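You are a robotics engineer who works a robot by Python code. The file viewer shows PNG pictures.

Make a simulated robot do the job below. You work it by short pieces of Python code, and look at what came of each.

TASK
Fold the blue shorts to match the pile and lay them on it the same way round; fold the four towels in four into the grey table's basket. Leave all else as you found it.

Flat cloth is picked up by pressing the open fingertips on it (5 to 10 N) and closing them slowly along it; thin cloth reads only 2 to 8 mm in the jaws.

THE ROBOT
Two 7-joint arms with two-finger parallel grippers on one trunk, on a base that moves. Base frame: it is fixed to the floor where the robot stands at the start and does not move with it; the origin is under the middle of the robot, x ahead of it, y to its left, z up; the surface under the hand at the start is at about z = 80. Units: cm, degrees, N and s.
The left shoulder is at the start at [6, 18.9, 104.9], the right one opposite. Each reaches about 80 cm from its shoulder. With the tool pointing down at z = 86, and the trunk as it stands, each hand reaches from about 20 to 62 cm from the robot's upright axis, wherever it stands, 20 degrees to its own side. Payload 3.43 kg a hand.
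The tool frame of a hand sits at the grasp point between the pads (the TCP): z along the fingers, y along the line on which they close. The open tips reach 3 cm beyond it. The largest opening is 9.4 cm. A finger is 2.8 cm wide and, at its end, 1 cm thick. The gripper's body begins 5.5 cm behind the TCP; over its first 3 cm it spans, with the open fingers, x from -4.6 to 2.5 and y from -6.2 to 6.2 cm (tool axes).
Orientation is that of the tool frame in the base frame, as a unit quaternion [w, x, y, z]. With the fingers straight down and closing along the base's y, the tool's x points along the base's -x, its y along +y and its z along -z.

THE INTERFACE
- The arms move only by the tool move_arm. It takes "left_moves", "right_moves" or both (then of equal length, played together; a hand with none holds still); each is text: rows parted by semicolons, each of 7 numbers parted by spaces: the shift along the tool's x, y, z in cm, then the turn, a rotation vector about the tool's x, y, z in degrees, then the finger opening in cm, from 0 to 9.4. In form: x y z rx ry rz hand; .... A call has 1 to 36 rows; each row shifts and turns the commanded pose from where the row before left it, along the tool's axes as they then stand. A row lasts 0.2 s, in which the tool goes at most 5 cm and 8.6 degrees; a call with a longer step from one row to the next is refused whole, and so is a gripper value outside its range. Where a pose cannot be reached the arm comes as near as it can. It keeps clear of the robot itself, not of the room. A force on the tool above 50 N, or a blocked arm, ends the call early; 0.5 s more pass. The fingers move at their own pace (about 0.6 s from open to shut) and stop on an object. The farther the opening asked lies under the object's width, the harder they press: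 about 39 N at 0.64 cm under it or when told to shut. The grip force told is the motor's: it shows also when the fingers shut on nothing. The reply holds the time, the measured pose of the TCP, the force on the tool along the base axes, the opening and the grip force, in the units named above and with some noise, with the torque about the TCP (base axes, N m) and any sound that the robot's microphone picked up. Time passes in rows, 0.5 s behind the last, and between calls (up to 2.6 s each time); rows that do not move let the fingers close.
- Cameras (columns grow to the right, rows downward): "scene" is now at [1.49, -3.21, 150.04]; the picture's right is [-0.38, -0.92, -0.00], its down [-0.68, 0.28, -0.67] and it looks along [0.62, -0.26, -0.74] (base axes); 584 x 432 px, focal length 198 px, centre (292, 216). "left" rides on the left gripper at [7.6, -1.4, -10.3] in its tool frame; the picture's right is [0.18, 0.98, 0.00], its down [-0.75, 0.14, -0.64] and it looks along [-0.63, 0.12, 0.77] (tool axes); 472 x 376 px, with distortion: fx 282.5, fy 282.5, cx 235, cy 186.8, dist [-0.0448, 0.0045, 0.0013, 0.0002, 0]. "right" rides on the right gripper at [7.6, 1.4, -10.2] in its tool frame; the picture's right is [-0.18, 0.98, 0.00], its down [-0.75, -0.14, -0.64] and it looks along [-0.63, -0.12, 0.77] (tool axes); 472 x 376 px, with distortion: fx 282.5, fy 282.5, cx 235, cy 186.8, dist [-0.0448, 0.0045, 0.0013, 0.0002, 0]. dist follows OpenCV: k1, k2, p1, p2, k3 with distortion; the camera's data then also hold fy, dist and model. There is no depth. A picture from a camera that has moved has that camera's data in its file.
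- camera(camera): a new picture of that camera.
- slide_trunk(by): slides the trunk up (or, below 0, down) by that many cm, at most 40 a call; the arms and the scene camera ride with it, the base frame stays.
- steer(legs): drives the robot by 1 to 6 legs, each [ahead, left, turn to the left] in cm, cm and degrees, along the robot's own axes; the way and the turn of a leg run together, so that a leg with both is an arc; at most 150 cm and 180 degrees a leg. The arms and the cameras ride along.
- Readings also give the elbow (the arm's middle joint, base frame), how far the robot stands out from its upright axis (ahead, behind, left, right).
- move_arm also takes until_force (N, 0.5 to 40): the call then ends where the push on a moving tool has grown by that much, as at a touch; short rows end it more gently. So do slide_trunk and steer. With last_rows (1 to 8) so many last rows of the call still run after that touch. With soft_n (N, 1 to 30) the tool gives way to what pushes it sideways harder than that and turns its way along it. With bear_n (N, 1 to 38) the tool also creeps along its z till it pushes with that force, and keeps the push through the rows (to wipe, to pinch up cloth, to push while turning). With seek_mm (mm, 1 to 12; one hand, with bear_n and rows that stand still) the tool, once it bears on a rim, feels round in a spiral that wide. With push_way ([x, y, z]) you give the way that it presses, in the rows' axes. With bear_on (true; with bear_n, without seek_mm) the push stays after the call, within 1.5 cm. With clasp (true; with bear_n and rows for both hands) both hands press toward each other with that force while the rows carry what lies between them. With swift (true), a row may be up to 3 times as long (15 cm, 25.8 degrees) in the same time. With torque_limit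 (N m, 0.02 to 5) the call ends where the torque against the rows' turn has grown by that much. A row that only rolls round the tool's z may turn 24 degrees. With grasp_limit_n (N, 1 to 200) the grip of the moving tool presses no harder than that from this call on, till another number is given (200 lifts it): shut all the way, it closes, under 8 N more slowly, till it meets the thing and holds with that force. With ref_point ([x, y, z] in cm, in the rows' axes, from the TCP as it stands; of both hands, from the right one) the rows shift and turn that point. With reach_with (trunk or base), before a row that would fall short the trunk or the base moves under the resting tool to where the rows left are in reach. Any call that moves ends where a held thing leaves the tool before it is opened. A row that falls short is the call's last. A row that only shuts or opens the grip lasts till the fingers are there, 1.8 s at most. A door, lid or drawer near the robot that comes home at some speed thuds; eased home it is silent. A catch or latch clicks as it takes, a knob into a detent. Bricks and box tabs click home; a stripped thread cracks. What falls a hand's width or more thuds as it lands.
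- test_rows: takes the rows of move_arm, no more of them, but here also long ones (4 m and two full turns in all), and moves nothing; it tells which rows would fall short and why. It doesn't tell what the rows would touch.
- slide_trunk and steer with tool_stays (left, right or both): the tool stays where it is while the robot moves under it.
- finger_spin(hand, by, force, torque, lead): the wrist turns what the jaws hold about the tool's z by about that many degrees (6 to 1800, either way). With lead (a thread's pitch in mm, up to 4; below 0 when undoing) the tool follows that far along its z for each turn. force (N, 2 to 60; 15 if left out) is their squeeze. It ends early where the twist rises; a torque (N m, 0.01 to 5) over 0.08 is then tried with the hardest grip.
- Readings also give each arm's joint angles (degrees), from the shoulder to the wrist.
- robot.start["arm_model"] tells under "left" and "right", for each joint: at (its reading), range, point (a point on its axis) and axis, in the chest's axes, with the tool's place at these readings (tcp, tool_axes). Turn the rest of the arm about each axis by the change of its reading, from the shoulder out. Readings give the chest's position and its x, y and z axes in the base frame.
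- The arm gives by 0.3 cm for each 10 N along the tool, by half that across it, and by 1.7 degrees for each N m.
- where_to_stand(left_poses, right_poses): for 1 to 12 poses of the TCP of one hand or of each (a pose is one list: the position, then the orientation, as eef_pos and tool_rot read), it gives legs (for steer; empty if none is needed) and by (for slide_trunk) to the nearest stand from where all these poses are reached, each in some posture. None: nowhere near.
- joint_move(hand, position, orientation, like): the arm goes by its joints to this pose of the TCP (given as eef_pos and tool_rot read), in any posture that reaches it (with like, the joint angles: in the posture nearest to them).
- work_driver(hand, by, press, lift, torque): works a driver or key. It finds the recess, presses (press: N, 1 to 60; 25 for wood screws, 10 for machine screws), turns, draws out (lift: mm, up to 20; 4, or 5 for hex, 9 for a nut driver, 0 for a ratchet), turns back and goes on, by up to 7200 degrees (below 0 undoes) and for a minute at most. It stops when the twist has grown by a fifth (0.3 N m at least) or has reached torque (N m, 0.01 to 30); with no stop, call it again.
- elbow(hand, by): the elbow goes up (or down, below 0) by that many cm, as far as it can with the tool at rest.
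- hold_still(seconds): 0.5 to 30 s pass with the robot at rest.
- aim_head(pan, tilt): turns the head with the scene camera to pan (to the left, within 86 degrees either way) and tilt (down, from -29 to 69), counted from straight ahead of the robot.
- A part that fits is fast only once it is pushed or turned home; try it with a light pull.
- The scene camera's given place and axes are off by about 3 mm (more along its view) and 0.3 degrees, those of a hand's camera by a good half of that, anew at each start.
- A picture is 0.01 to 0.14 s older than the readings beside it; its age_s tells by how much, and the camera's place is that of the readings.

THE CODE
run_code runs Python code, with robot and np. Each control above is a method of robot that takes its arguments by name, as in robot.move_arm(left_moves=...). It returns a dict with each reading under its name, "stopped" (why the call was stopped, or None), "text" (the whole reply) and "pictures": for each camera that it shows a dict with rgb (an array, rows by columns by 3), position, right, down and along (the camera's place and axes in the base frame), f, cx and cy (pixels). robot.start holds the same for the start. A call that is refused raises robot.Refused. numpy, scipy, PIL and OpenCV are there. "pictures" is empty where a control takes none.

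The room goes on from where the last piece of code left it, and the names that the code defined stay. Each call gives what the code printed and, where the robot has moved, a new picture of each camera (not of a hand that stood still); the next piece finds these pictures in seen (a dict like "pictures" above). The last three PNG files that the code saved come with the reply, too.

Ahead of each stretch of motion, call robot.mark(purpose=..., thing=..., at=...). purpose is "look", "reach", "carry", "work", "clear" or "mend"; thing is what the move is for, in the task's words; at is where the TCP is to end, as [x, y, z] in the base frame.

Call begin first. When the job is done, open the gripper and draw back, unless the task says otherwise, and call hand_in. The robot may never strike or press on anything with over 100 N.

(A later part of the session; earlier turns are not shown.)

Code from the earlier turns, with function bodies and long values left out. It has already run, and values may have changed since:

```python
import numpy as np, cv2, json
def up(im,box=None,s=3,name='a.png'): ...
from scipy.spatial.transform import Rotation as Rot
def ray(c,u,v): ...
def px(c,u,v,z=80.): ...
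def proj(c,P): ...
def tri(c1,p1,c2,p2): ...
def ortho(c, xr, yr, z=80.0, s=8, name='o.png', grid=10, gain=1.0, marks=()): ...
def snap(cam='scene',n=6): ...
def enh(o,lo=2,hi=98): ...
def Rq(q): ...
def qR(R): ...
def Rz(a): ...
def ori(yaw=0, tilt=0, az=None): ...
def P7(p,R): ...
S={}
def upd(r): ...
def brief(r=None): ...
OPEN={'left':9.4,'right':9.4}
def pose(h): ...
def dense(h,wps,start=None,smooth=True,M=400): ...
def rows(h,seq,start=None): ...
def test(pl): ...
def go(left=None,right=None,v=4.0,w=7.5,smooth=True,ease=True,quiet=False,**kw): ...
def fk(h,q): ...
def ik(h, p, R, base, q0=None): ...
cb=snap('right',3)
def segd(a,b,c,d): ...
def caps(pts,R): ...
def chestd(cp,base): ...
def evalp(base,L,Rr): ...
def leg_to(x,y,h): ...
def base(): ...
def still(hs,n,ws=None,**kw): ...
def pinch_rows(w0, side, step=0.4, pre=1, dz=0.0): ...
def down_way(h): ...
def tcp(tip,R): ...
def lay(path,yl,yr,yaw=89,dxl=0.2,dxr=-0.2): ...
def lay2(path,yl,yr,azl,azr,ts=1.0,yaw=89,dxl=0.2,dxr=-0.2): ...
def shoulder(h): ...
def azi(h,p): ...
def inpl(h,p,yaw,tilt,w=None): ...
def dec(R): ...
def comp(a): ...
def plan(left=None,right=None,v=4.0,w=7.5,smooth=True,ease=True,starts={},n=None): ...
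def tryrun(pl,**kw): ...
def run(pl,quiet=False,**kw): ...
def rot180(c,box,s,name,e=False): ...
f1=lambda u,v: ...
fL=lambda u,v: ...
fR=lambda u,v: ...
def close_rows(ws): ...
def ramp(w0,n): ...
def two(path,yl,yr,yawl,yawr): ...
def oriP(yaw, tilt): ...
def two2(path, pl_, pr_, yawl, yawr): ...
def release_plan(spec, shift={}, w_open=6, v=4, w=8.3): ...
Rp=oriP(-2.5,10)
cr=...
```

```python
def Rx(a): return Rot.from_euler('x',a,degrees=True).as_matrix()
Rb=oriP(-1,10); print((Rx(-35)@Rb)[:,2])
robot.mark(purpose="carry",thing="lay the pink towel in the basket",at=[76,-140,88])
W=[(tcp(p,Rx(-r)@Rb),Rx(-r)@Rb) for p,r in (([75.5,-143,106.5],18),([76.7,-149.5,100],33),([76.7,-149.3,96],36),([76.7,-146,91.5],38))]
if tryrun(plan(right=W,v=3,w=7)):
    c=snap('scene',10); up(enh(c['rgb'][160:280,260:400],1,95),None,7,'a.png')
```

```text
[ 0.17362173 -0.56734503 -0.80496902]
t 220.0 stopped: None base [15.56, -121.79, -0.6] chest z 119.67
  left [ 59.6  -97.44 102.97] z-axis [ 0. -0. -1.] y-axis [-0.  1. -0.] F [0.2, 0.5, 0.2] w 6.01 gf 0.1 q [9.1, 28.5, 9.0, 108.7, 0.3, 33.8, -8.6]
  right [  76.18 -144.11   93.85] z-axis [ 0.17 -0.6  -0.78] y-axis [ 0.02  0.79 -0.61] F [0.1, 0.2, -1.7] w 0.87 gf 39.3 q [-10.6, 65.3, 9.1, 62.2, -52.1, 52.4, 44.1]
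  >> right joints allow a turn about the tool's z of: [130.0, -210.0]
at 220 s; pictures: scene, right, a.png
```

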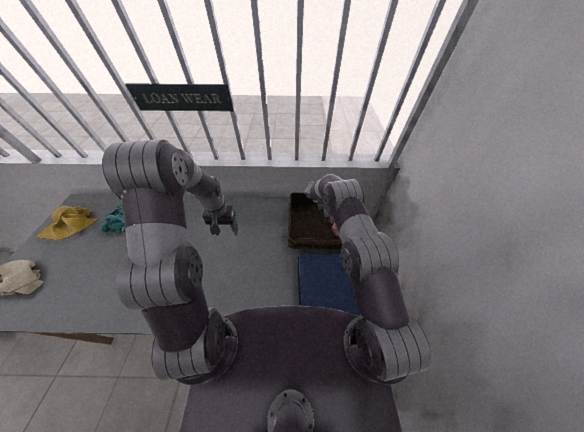

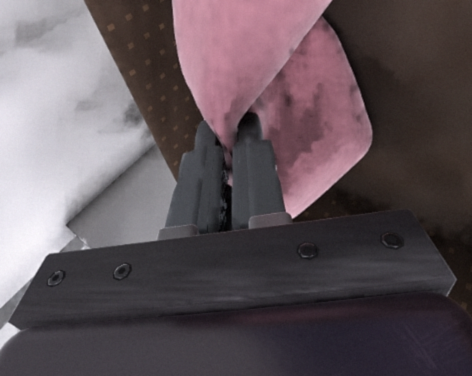

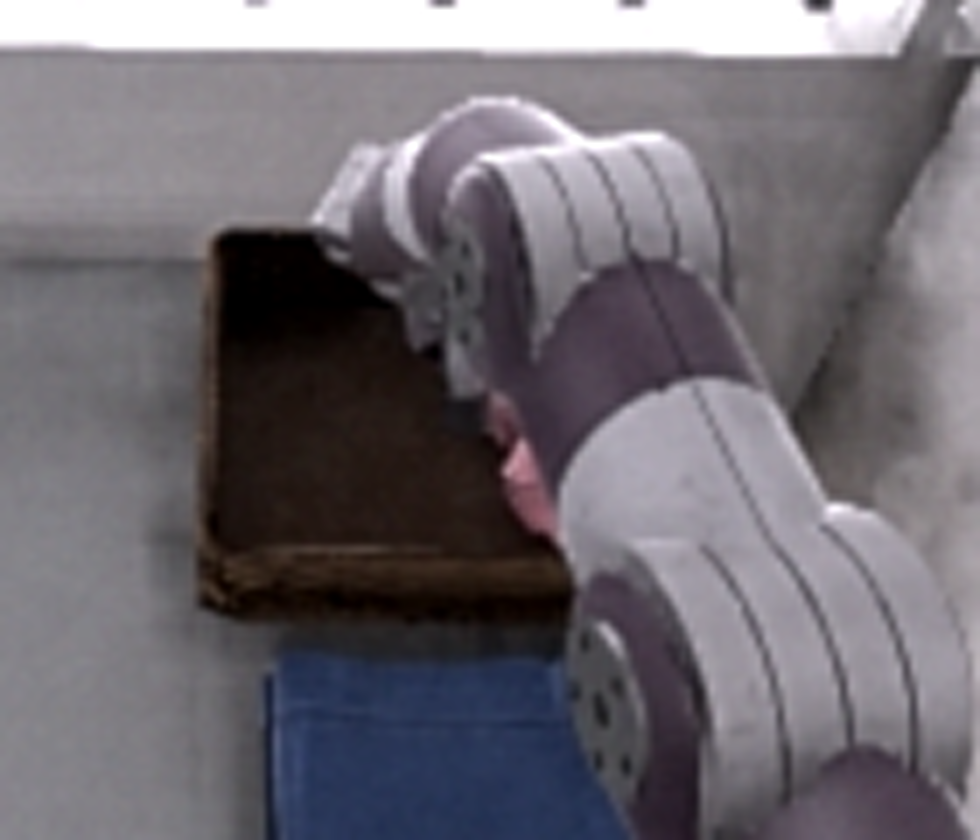

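```python
W=[(tcp(p,Rx(-r)@Rb),Rx(-r)@Rb) for p,r in (([76.7,-141.5,88],38),([76.7,-138.5,85.3],38))]
if tryrun(plan(right=W,v=2,w=7)):
    c=snap('scene',10); up(enh(c['rgb'][160:280,260:400],1,95),None,7,'a.png'); cr=snap('right',3); up(enh(cr['rgb']),None,2,'b.png')
```

```text
right hand would fall short: row 4, 5, 6 (row 4: joint 6 at its end (1 is at the shoulder); short by 0.5 cm and 0.0 degrees; another posture of the arm reaches the last pose; with reach_with the robot looks for a place from which the rows are in reach)
at 221 s; pictures: scene
```

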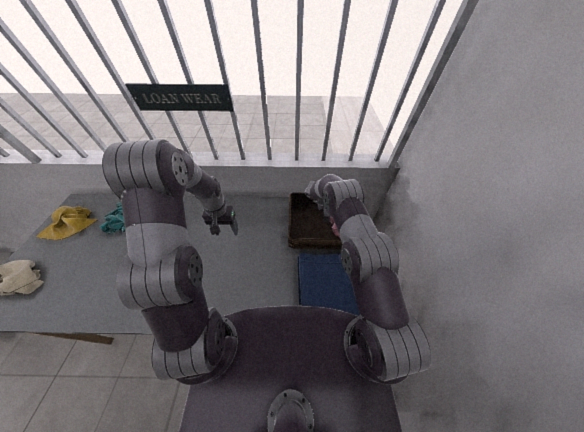

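```python
Rb2=oriP(-1,12)
W=[(tcp(p,Rx(-r)@Rb2),Rx(-r)@Rb2) for p,r in (([76.7,-141.5,88],35),([76.7,-138.5,85.3],32))]
if tryrun(plan(right=W,v=2,w=7)):
    c=snap('scene',10); up(enh(c['rgb'][160:280,260:400],1,95),None,7,'a.png'); cr=snap('right',3); up(enh(cr['rgb']),None,2,'b.png')
```

```text
t 222.3 stopped: None base [15.56, -121.79, -0.6] chest z 119.67
  left [ 59.61 -97.42 102.96] z-axis [ 0. -0. -1.] y-axis [-0.  1. -0.] F [0.3, 0.4, 0.2] w 6.01 gf 0.1 q [9.0, 28.5, 9.0, 108.6, 0.3, 33.8, -8.6]
  right [  76.07 -136.99   87.72] z-axis [ 0.21 -0.53 -0.82] y-axis [ 0.02  0.84 -0.54] F [0.4, 0.2, -1.3] w 0.87 gf 39.3 q [-16.8, 74.5, 8.6, 54.6, -47.8, 50.1, 48.1]
  >> right joints allow a turn about the tool's z of: [130.0, -220.0]
at 222 s; pictures: scene, right, a.png, b.png
```

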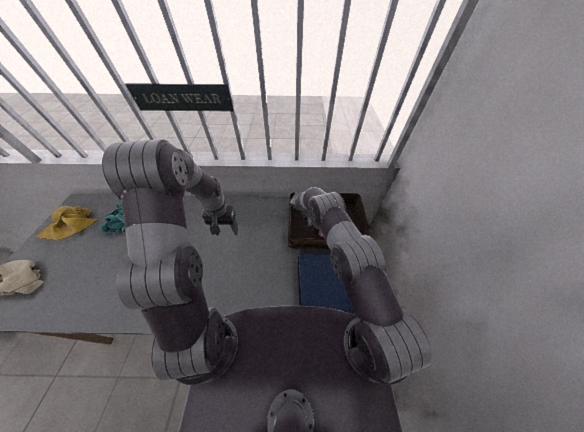

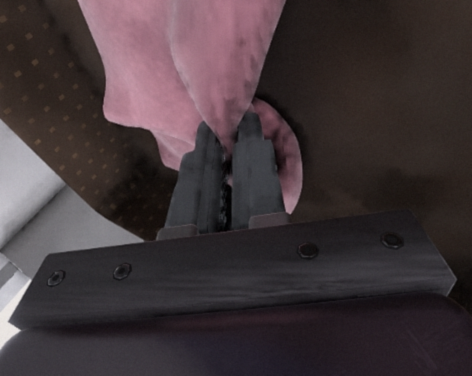

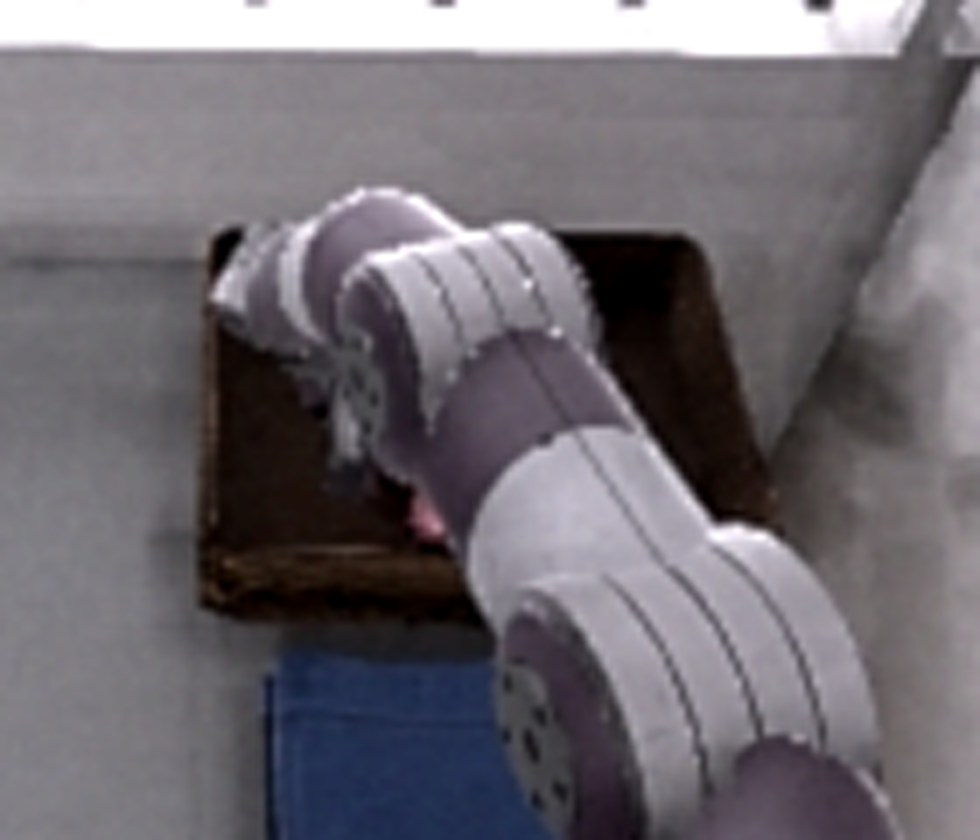

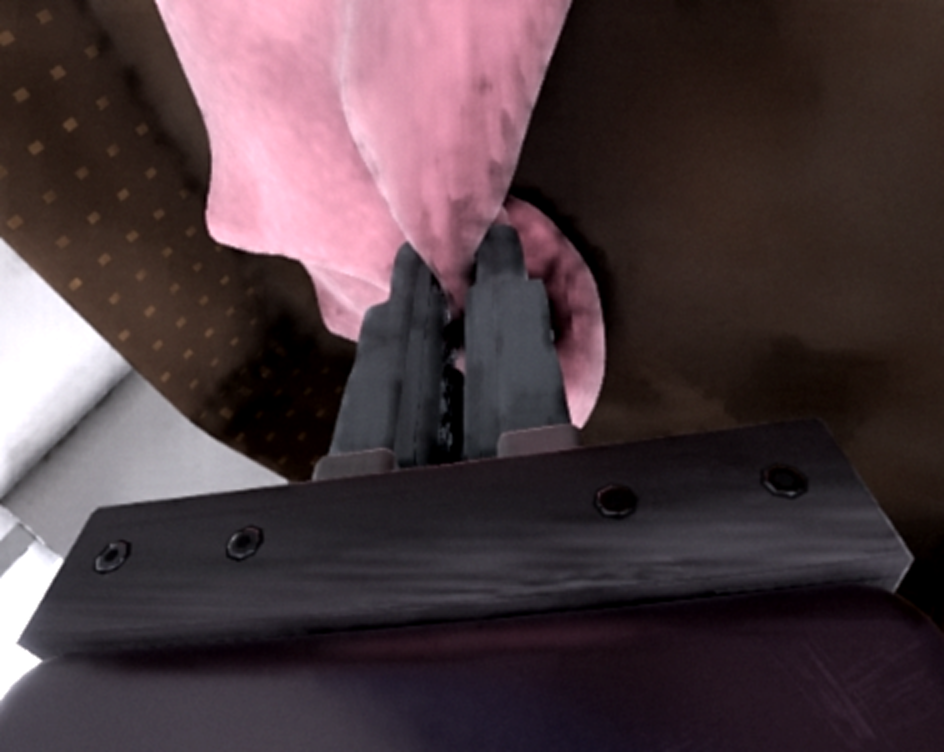

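```python
robot.mark(purpose="clear",thing="the pink towel in the basket",at=[70,-138,103])
p,R=pose('right')
a=release_plan(dict(right=[(p+[0,2.5,3.5],Rx(-28)@Rb2,5),([74,-135,97],Rx(-12)@Rb2,6),([70,-140,103],oriP(0,3),8)]),shift=dict(right=[0,0.3,0.6]),w_open=5,v=3.5)
tryrun(a)
cr=snap('right',4); up(np.clip(cr['rgb'][0:260]*1.2,0,255).astype(np.uint8),None,3,'b.png')
```

```text
t 225.0 stopped: None base [15.55, -121.79, -0.6] chest z 119.66
  left [ 59.62 -97.45 102.96] z-axis [-0. -0. -1.] y-axis [-0.  1. -0.] F [0.4, 0.3, -0.3] w 6.01 gf 0.2 q [9.0, 28.6, 9.0, 108.6, 0.3, 33.8, -8.6]
  right [  69.96 -140.06  102.96] z-axis [ 0.06  0.01 -1.  ] y-axis [-0.    1.    0.01] F [0.1, 0.1, -0.1] w 8.0 gf 0.1 q [-1.3, 41.1, 8.6, 82.9, 0.4, 43.9, 0.4]
  >> right joints allow a turn about the tool's z of: [170.0, -170.0]
at 225 s; pictures: scene, right, b.png
```

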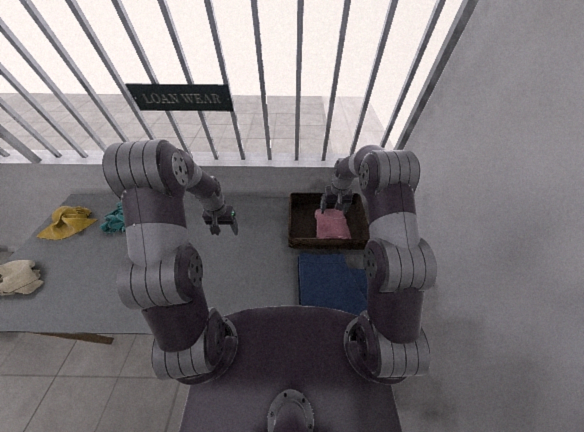

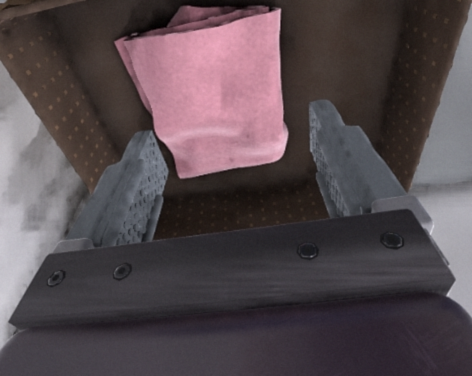

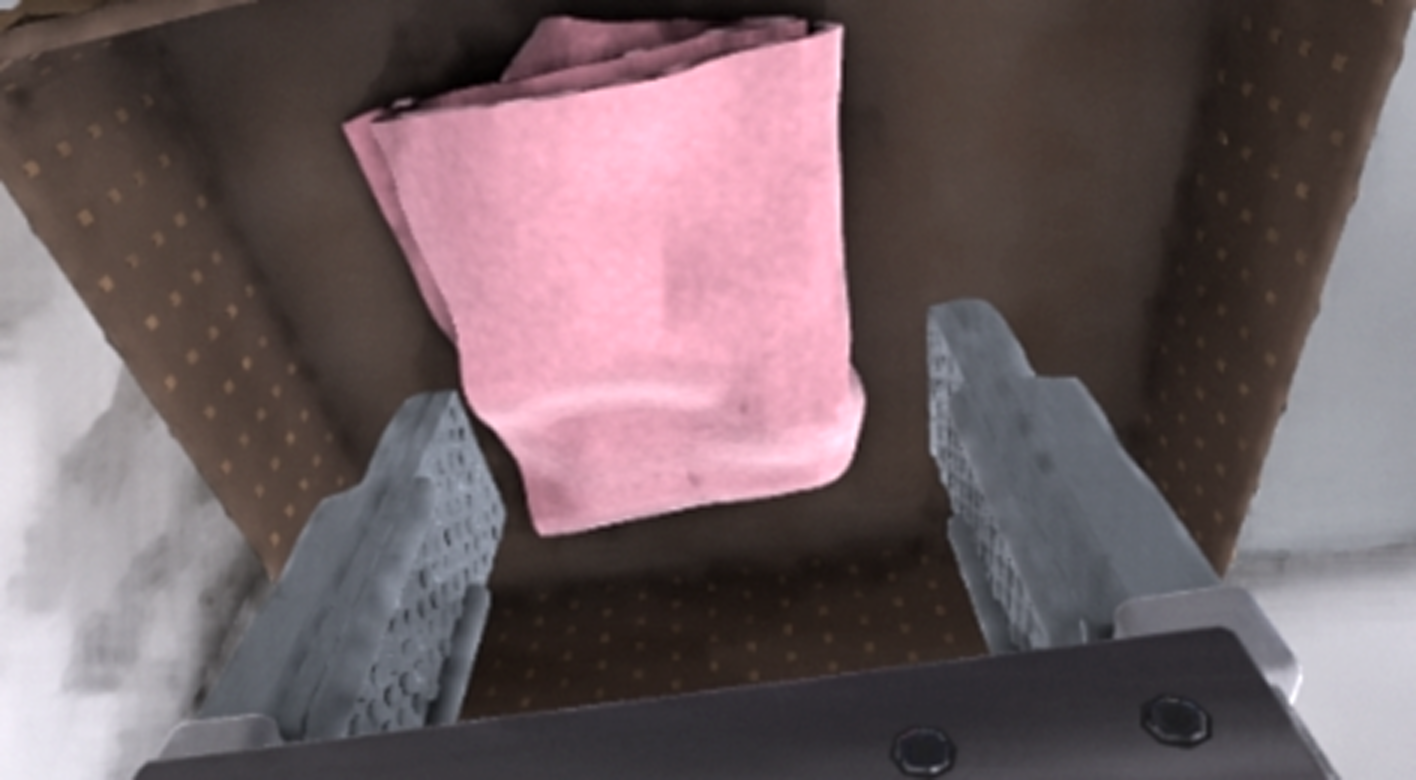

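```python
o=np.array([-0.36,-100.39,0])
for z in (15,20,28): print(z,[ (px(cb,u,v,z)-o).round(1)[:2] for u,v in ((197,45),(208,0),(230,64),(285,81))])
ortho(cr,(60,92),(-160,-125),z=83.7,s=26,name='o.png',grid=2,gain=1.2)
for b in ([21,-125,-50,119.7],[21,-121,-50,119.7],[22,-121,-42,119.7]):
  print(b,[tuple(float(v) for v in evalp(b,([83.5,y,z],ori(180,0)),(tcp([69.5,y,z-3],ori(0,8)),ori(0,8)))) for y,z in ((-147,86.5),(-151,87),(-153,112),(-139,100),(-128,87))])
```

```text
15 [array([19.5, 19.9]), array([20.4,  4.4]), array([ 6. , 23.5]), array([-17.7,  23.7])]
20 [array([20.4, 16.6]), array([21.3,  1.9]), array([ 7.6, 19.9]), array([-14.7,  20.2])]
28 [array([21.8, 11.2]), array([22.6, -2. ]), array([10.3, 14.3]), array([-9.9, 14.5])]
[21, -125, -50, 119.7] [(0.0, 0.0, 2.2, 11.9), (0.0, 0.0, 1.7, 12.9), (4.5, 3.0, 2.0, 25.0), (0.0, 0.0, 0.7, 16.7), (0.0, 0.0, 2.4, 3.8)]
[21, -121, -50, 119.7] [(0.0, 0.0, 1.7, 12.7), (1.0, 0.0, 1.5, 13.4), (5.6, 3.4, 2.5, 25.1), (0.0, 0.0, 0.7, 17.5), (0.0, 0.0, 3.0, 6.5)]
[22, -121, -42, 119.7] [(0.6, 0.0, 1.6, 16.8), (2.1, 0.0, 1.3, 17.7), (6.4, 1.9, 2.1, 27.3), (0.0, 0.0, 0.6, 21.2), (0.0, 0.0, 2.8, 11.0)]
at 225 s; pictures: o.png
```

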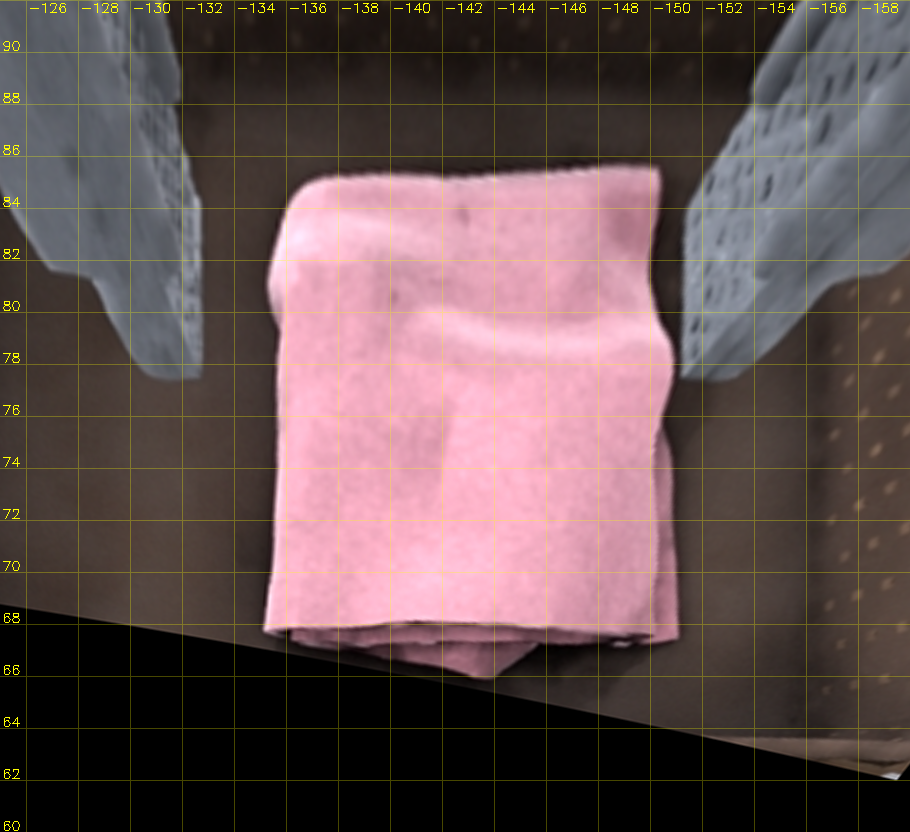

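```python
robot.mark(purpose="mend",thing="re-lay the pink towel with two hands",at=[83.3,-148.5,92])
upd(robot.steer(legs=[leg_to(21,-127,-50)],tool_stays='both')); brief()
RLb=ori(180,0); RRb=ori(0,10)
pl=plan(left=[([75,-120,103],ori(-90,0),5),([83.3,-145,100],ori(-170,0),4.6),([83.3,-148.6,92],ori(-180,0),4.6)],right=[([67,-145,101],ori(0,8),6),([67.5,-148,97],RRb,4.6),(tcp([69.7,-148.8,89],RRb),RRb,4.6)],v=4.5,w=8.3)
print(len(pl['left']),test(pl))
```

```text
t 229.3 stopped: None base [18.57, -123.73, -25.0] chest z 119.65
  left [ 59.64 -97.41 102.9 ] z-axis [-0. -0. -1.] y-axis [-0.  1. -0.] F [0.3, 0.0, -0.2] w 6.01 gf 0.0 q [48.7, 15.9, 14.9, 125.1, 0.2, 24.3, -23.8]
  right [  70.01 -140.04  102.93] z-axis [ 0.05  0.   -1.  ] y-axis [0. 1. 0.] F [0.1, 0.1, -0.1] w 8.0 gf 0.0 q [-28.7, 52.6, 4.0, 66.0, 0.0, 54.1, 3.7]
  >> cut short: leg 1
24 left hand would fall short: row 17, 18, 19, 20, 21, 22 (row 17: joint 6 at its end (1 is at the shoulder); short by 2.3 cm and 6.0 degrees; no clear posture reaches the last pose from here; it does with the base 14.1 cm ahead and -14.1 to the left; with reach_with the robot looks for a place from which the rows are in reach)
at 229 s; pictures: scene
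```

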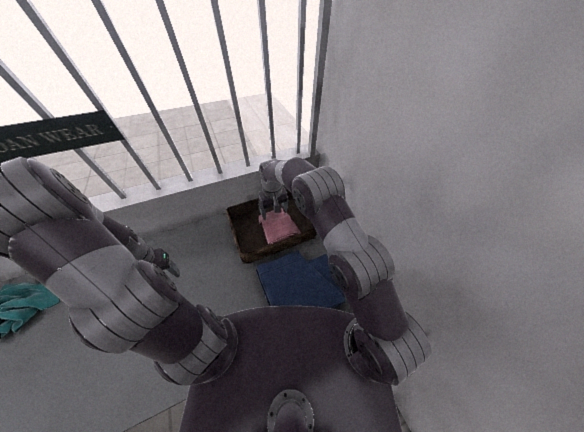

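```python
RRb=ori(0,14)
pl=plan(left=[([83,-116,99],ori(-155,8,0),4.6)],right=[(tcp([68.5,-148.5,95],RRb),RRb,4.6)],v=4.5,w=8.3)
if tryrun(pl,quiet=True):
    upd(robot.steer(legs=[leg_to(21,-127,-50)],tool_stays='right')); brief()
    cl=snap('left',3); cr=snap('right',3)
    ortho(cl,(60,92),(-160,-125),z=83.7,s=26,name='o.png',grid=2,gain=1.5)
```

```text
t 237.8 stopped: None base [21.19, -127.23, -49.9] chest z 119.67
  left [  82.76 -147.25   98.97] z-axis [ 0.13 -0.06 -0.99] y-axis [-0.   -1.    0.06] F [-0.4, -0.5, -0.2] w 4.8 gf 0.1 q [16.9, 47.9, 7.3, 81.0, -2.3, 36.0, -145.0]
  right [  67.87 -148.8    97.9 ] z-axis [ 0.24  0.   -0.97] y-axis [0. 1. 0.] F [0.6, 0.1, 0.4] w 4.62 gf 0.1 q [-44.8, 55.8, 8.6, 64.8, 2.3, 36.7, -6.7]
at 238 s; pictures: scene, right, left, o.png
```

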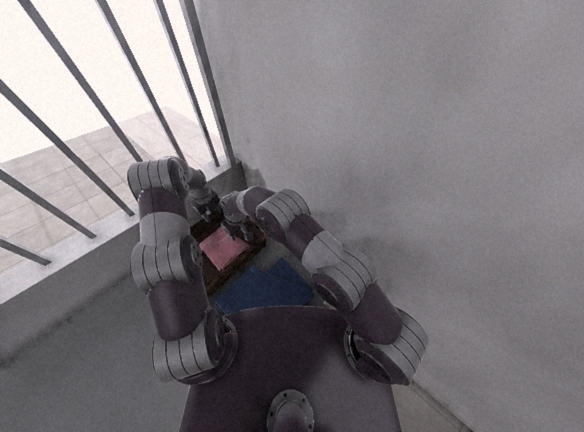

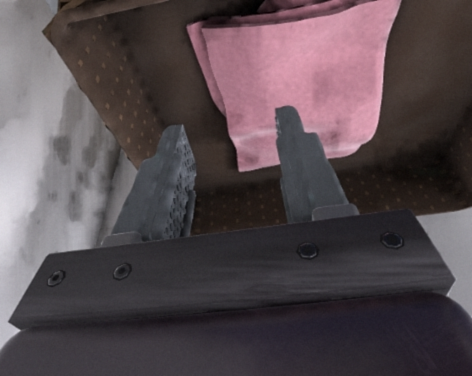

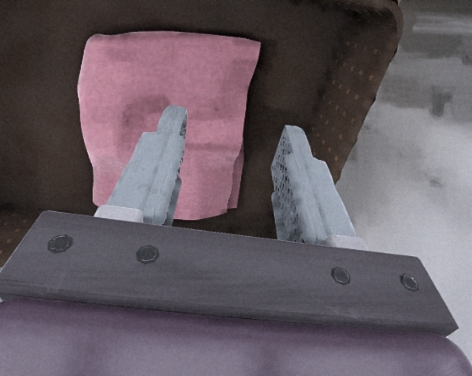

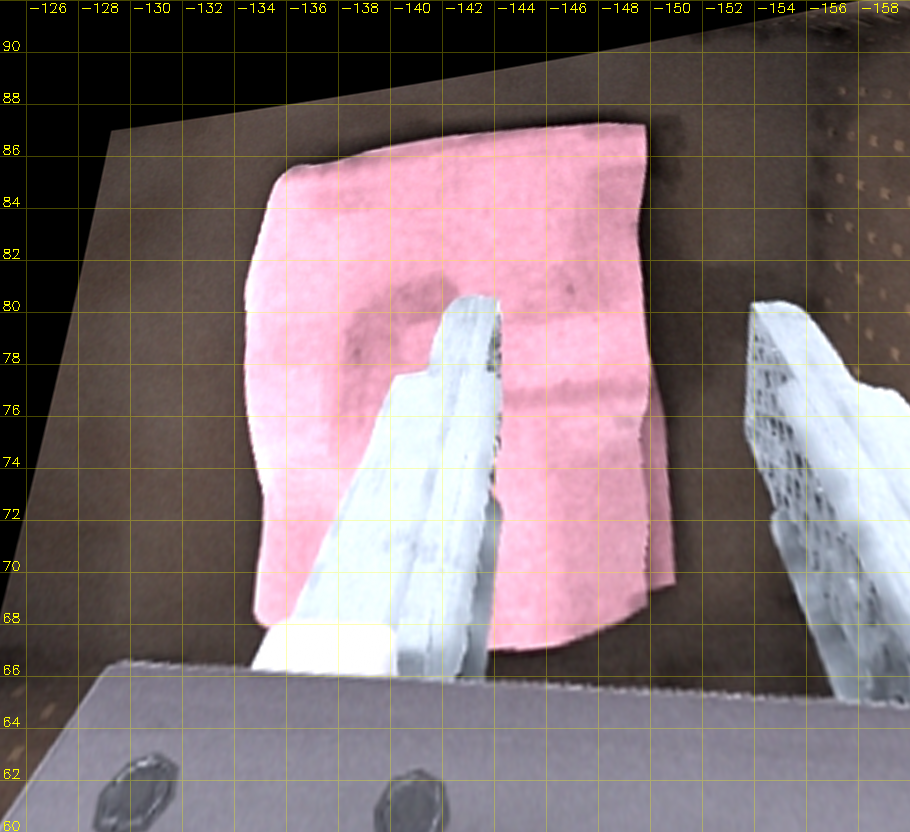

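```python
print(tri(cl,(260,42),cr,(238.5,171.5)),tri(cl,(237,208),cr,(187,25)),tri(cl,(227,213),cr,(202,28)))
up(enh(cr['rgb'][0:200,150:430]),None,4,'b.png'); up(enh(cl['rgb'][0:230,50:300]),None,4,'a.png')
```

```text
(array([  87.06403888, -150.57009586,   81.87505537]), np.float64(0.981634933605114)) (array([  67.7897612 , -151.75858045,   81.45360769]), np.float64(0.39725437856280577)) (array([  67.77761267, -150.42018567,   82.65710753]), np.float64(0.4416065489316765))
at 238 s; pictures: b.png, a.png
```

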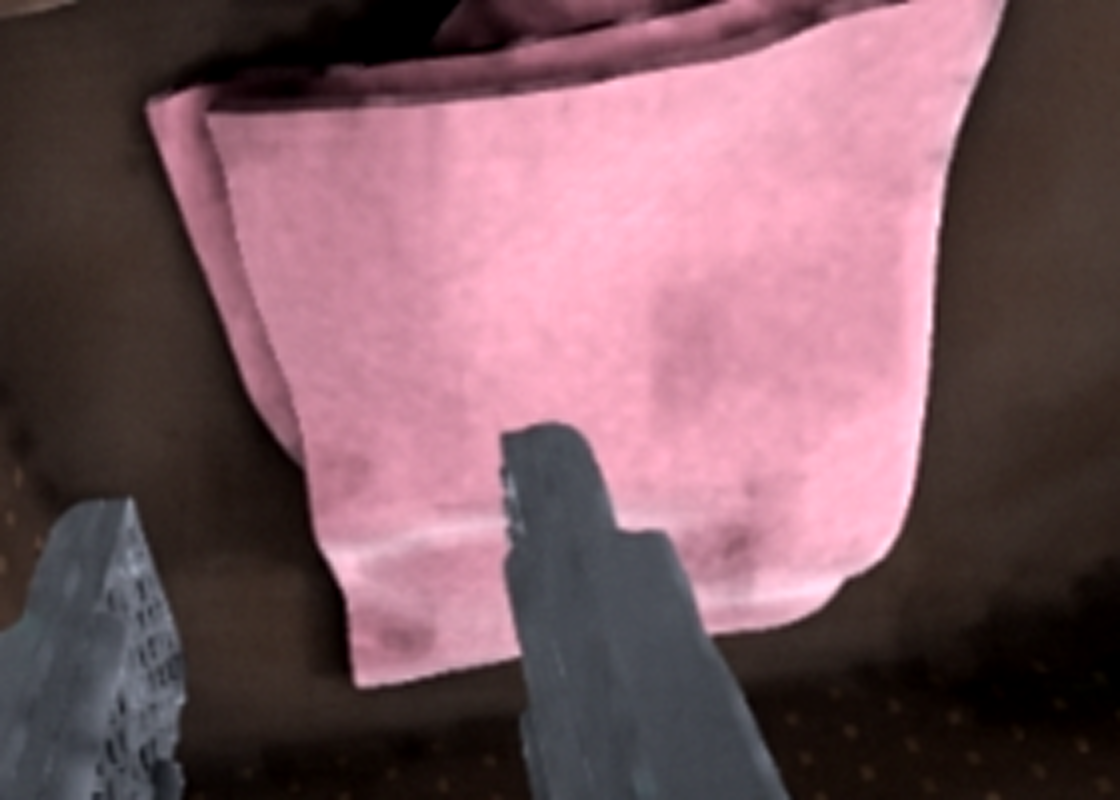

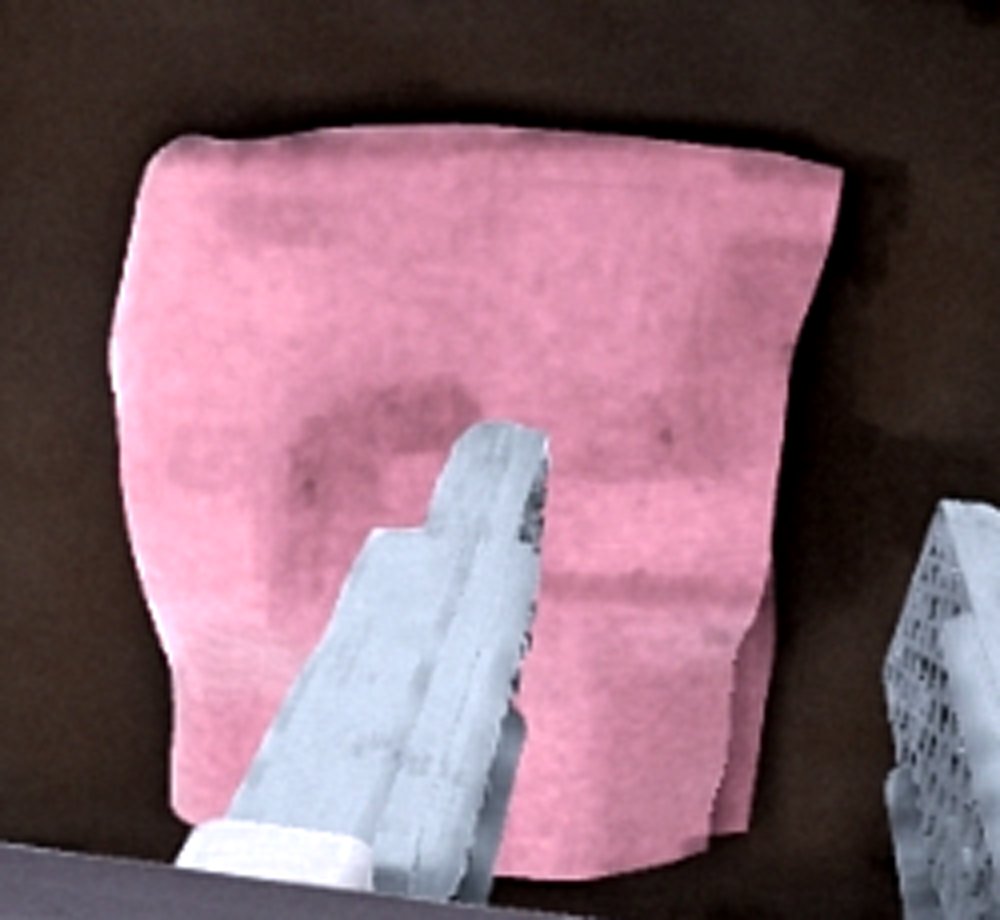

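```python
robot.mark(purpose="mend",thing="the pink towel's top flap corners",at=[84.7,-147,85])
RLb=ori(180,4,0); RRb=ori(0,12)
if tryrun(plan(left=[(tcp([85,-148.9,82.8],RLb),RLb,4.6)],right=[(tcp([69.5,-149.7,82.8],RRb),RRb,4.6)],v=3),quiet=True):
    still(['left','right'],7,bear_n=6,bear_on=True); brief()
```

```text
t 241.3 stopped: None base [21.18, -127.23, -49.9] chest z 119.68
  left [  84.9  -148.88   84.72] z-axis [ 0.06  0.01 -1.  ] y-axis [-0.   -1.   -0.01] F [0.0, 1.3, 4.2] w 4.53 gf 0.1 q [16.3, 75.8, 4.7, 56.6, -3.6, 39.9, -143.7]
  right [  68.93 -149.61   85.28] z-axis [ 0.21  0.   -0.98] y-axis [0. 1. 0.] F [0.3, 0.2, 4.2] w 4.62 gf 0.1 q [-44.0, 77.7, 6.8, 48.0, 2.5, 35.1, -7.8]
  >> left joints allow a turn about the tool's z of: [30.0, -310.0]
  >> right joints allow a turn about the tool's z of: [180.0, -160.0]
at 241 s; pictures: scene, right, left
```

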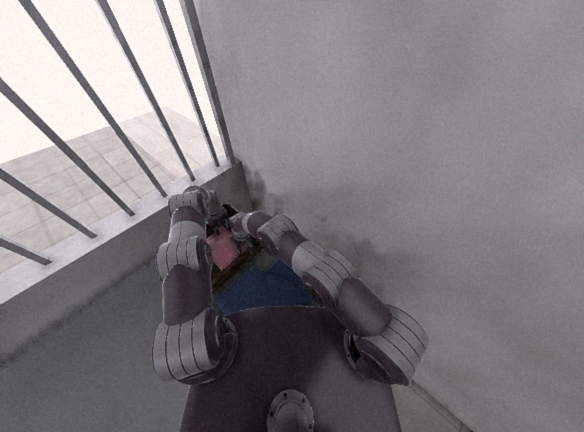

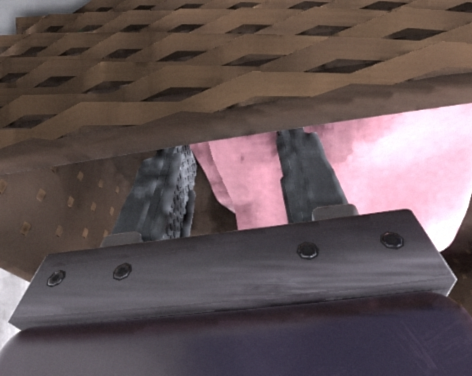

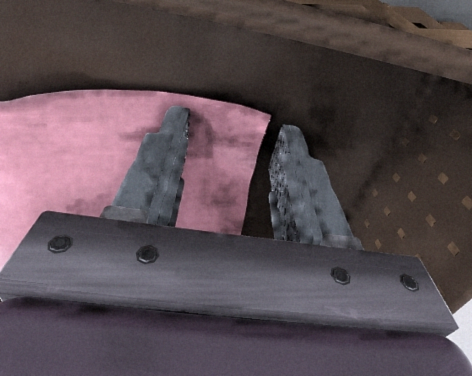

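```python
print(S['right_moment'],S['left_moment'])
def pinch2(hs,w0,sides,step=0.5,pre=1,bear=6,**kw):
    a={h+'_moves':pinch_rows(w0,s,step=step,pre=pre) for h,s in zip(hs,sides)}
    r=upd(robot.move_arm(**a,bear_n=bear,**kw))
    if r['stopped'] or 'out of reach' in r['text']:
        print('interrupted:',r['stopped'],[r[h+'_grip_width'] for h in hs])
        r=upd(robot.move_arm(**{h+'_moves':'0 0 0 0 0 0 0; 0 0 0 0 0 0 0; 0 0 0 0 0 0 0' for h in hs}))
    for h in hs: OPEN[h]=0
    brief(); return r
pinch2(['left','right'],4.6,[-1,+1])
```

```text
[0.12, 0.06, 0.01] [0.12, 0.11, -0.01]
t 245.5 stopped: None base [21.18, -127.23, -49.9] chest z 119.68
  left [  84.93 -146.96   84.65] z-axis [ 0.07  0.01 -1.  ] y-axis [ 0.   -1.   -0.01] F [1.2, -1.2, 6.0] w 0.99 gf 38.0 q [18.1, 73.0, 6.7, 60.3, -4.0, 36.7, -144.6]
  right [  69.06 -147.74   85.24] z-axis [ 0.22 -0.   -0.98] y-axis [0. 1. 0.] F [0.5, -2.2, 6.6] w 0.62 gf 6.6 q [-46.1, 77.5, 7.1, 48.3, 1.4, 34.5, -4.9]
  >> left joints allow a turn about the tool's z of: [20.0, -310.0]
  >> right joints allow a turn about the tool's z of: [170.0, -160.0]
at 246 s; pictures: scene, right, left
```

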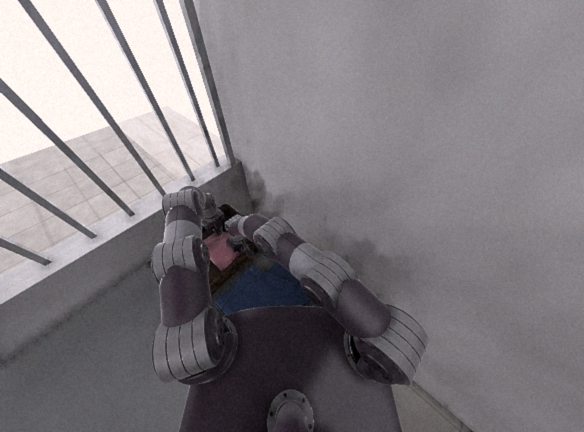

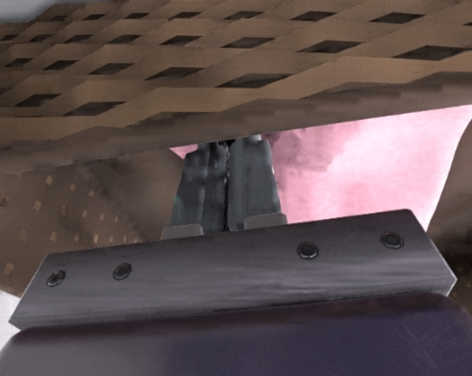

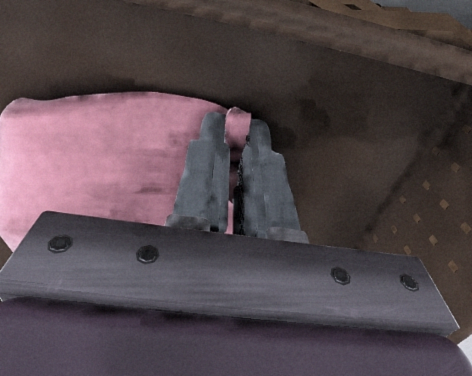

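```python
RRc=Rx(9)@ori(0,11)
pl=plan(right=[(tcp([69.6,-149.2,83.2],ori(0,12)),None,3.5),(tcp([69.6,-150.2,83.0],RRc),RRc,5.2),(tcp([69.6,-150.2,82.2],RRc),RRc,5.2)],v=1.2,w=4)
if tryrun(pl,quiet=True):
    still(['right'],6,bear_n=6,bear_on=True,push_way=down_way('right')); brief()
    cr=snap('right',3); up(cr['rgb'],(120,90,380,250),4,'b.png')
```

```text
t 248.5 stopped: None base [21.18, -127.23, -49.9] chest z 119.68
  left [  84.93 -146.95   84.64] z-axis [ 0.07  0.01 -1.  ] y-axis [ 0.   -1.   -0.01] F [1.1, -1.6, 5.8] w 0.99 gf 38.5 q [18.1, 73.0, 6.7, 60.3, -4.1, 36.7, -144.5]
  right [  69.01 -150.56   84.66] z-axis [ 0.18  0.15 -0.97] y-axis [0.   0.99 0.16] F [-0.3, 0.6, 5.7] w 5.18 gf 0.1 q [-40.0, 84.1, 3.3, 40.6, 15.3, 44.1, -19.4]
  >> right joints allow a turn about the tool's z of: [190.0, -150.0]
at 249 s; pictures: scene, right, b.png
```

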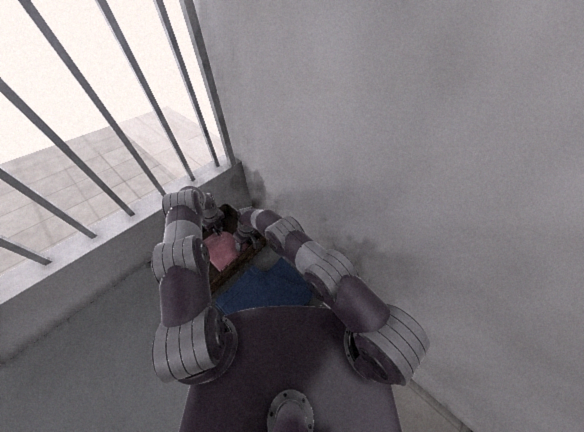

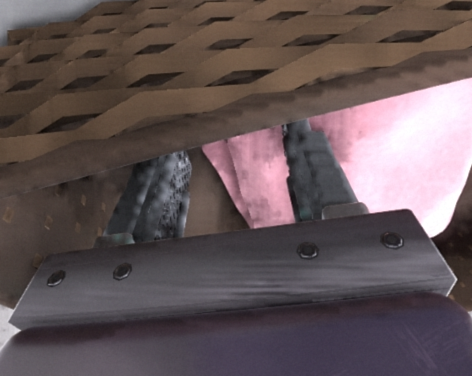

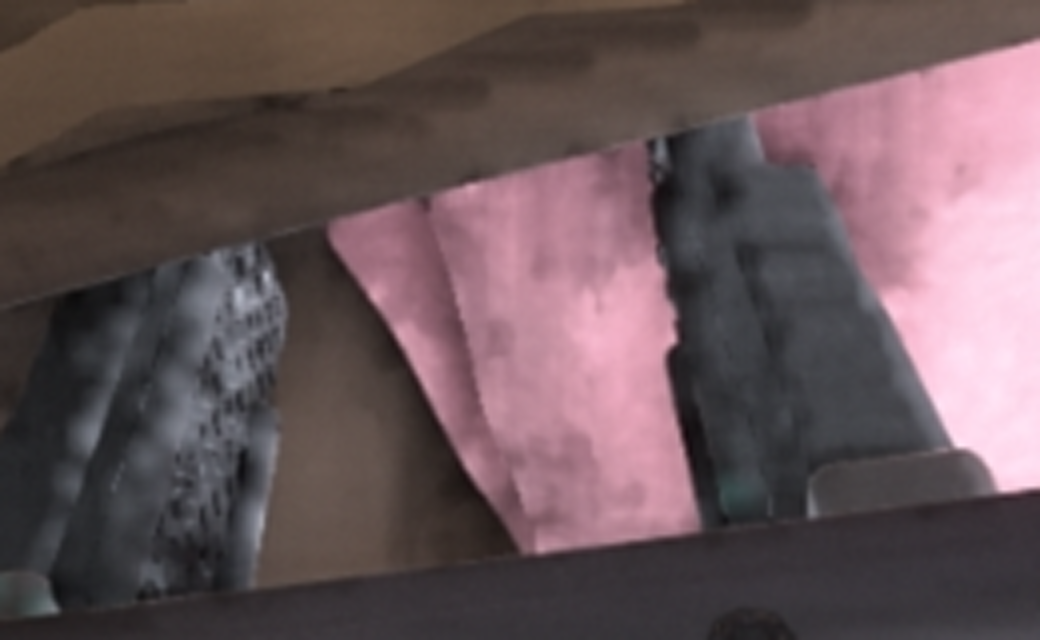

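```python
pinch2(['right'],5.2,[+0.8],push_way=down_way('right'))
```

```text
t 250.9 stopped: None base [21.18, -127.23, -49.9] chest z 119.68
  left [  84.93 -146.96   84.64] z-axis [ 0.07  0.01 -1.  ] y-axis [ 0.   -1.   -0.01] F [1.0, -1.0, 6.3] w 0.99 gf 38.2 q [18.1, 73.0, 6.7, 60.3, -4.1, 36.7, -144.5]
  right [  69.02 -148.83   84.71] z-axis [ 0.18  0.15 -0.97] y-axis [0.   0.99 0.15] F [0.5, -1.8, 5.5] w 0.59 gf 6.5 q [-41.8, 82.4, 4.4, 42.5, 15.2, 42.1, -18.0]
  >> right joints allow a turn about the tool's z of: [190.0, -150.0]
at 251 s; pictures: scene, right
```

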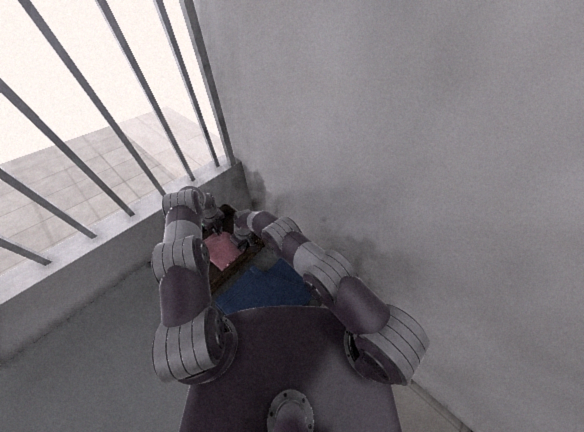

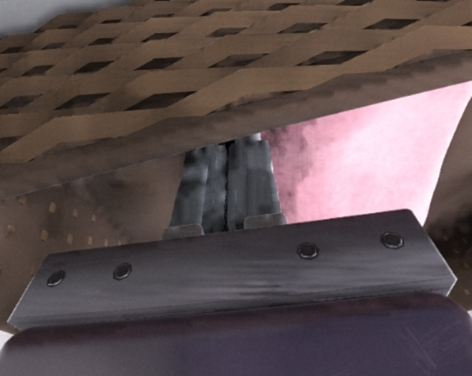

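```python
RLb=ori(180,5,0); RRb=ori(0,13)
if tryrun(plan(left=[(tcp([85.1,-145,87],RLb),RLb),(tcp([85.1,-141,96],RLb),RLb)],right=[(tcp([69.5,-146,87],RRb),RRb),(tcp([69.3,-141,96],RRb),RRb)],v=2.5)):
    cr=snap('right',3); cl=snap('left',3); up(enh(cr['rgb'][0:260]),None,3,'b.png'); up(enh(cl['rgb'][0:260]),None,3,'a.png')
    c=snap('scene',8); up(enh(c['rgb'][180:290,170:290],1,95),None,8,'c.png')
```

```text
t 253.0 stopped: None base [21.18, -127.23, -49.9] chest z 119.68
  left [  84.84 -140.76   98.64] z-axis [ 0.08 -0.01 -1.  ] y-axis [-0.   -1.    0.01] F [0.4, 0.2, -0.3] w 0.96 gf 36.5 q [24.3, 47.1, 9.1, 80.1, -2.5, 39.1, -152.4]
  right [  68.56 -140.94   98.72] z-axis [ 0.22  0.01 -0.98] y-axis [-0.    1.    0.01] F [0.6, -0.2, 0.1] w 0.59 gf 6.6 q [-53.2, 57.0, 7.9, 61.0, -0.7, 41.2, 3.6]
  >> left joints allow a turn about the tool's z of: [20.0, -320.0]
  >> right joints allow a turn about the tool's z of: [170.0, -170.0]
at 253 s; pictures: scene, right, left, b.png, a.png, c.png
```

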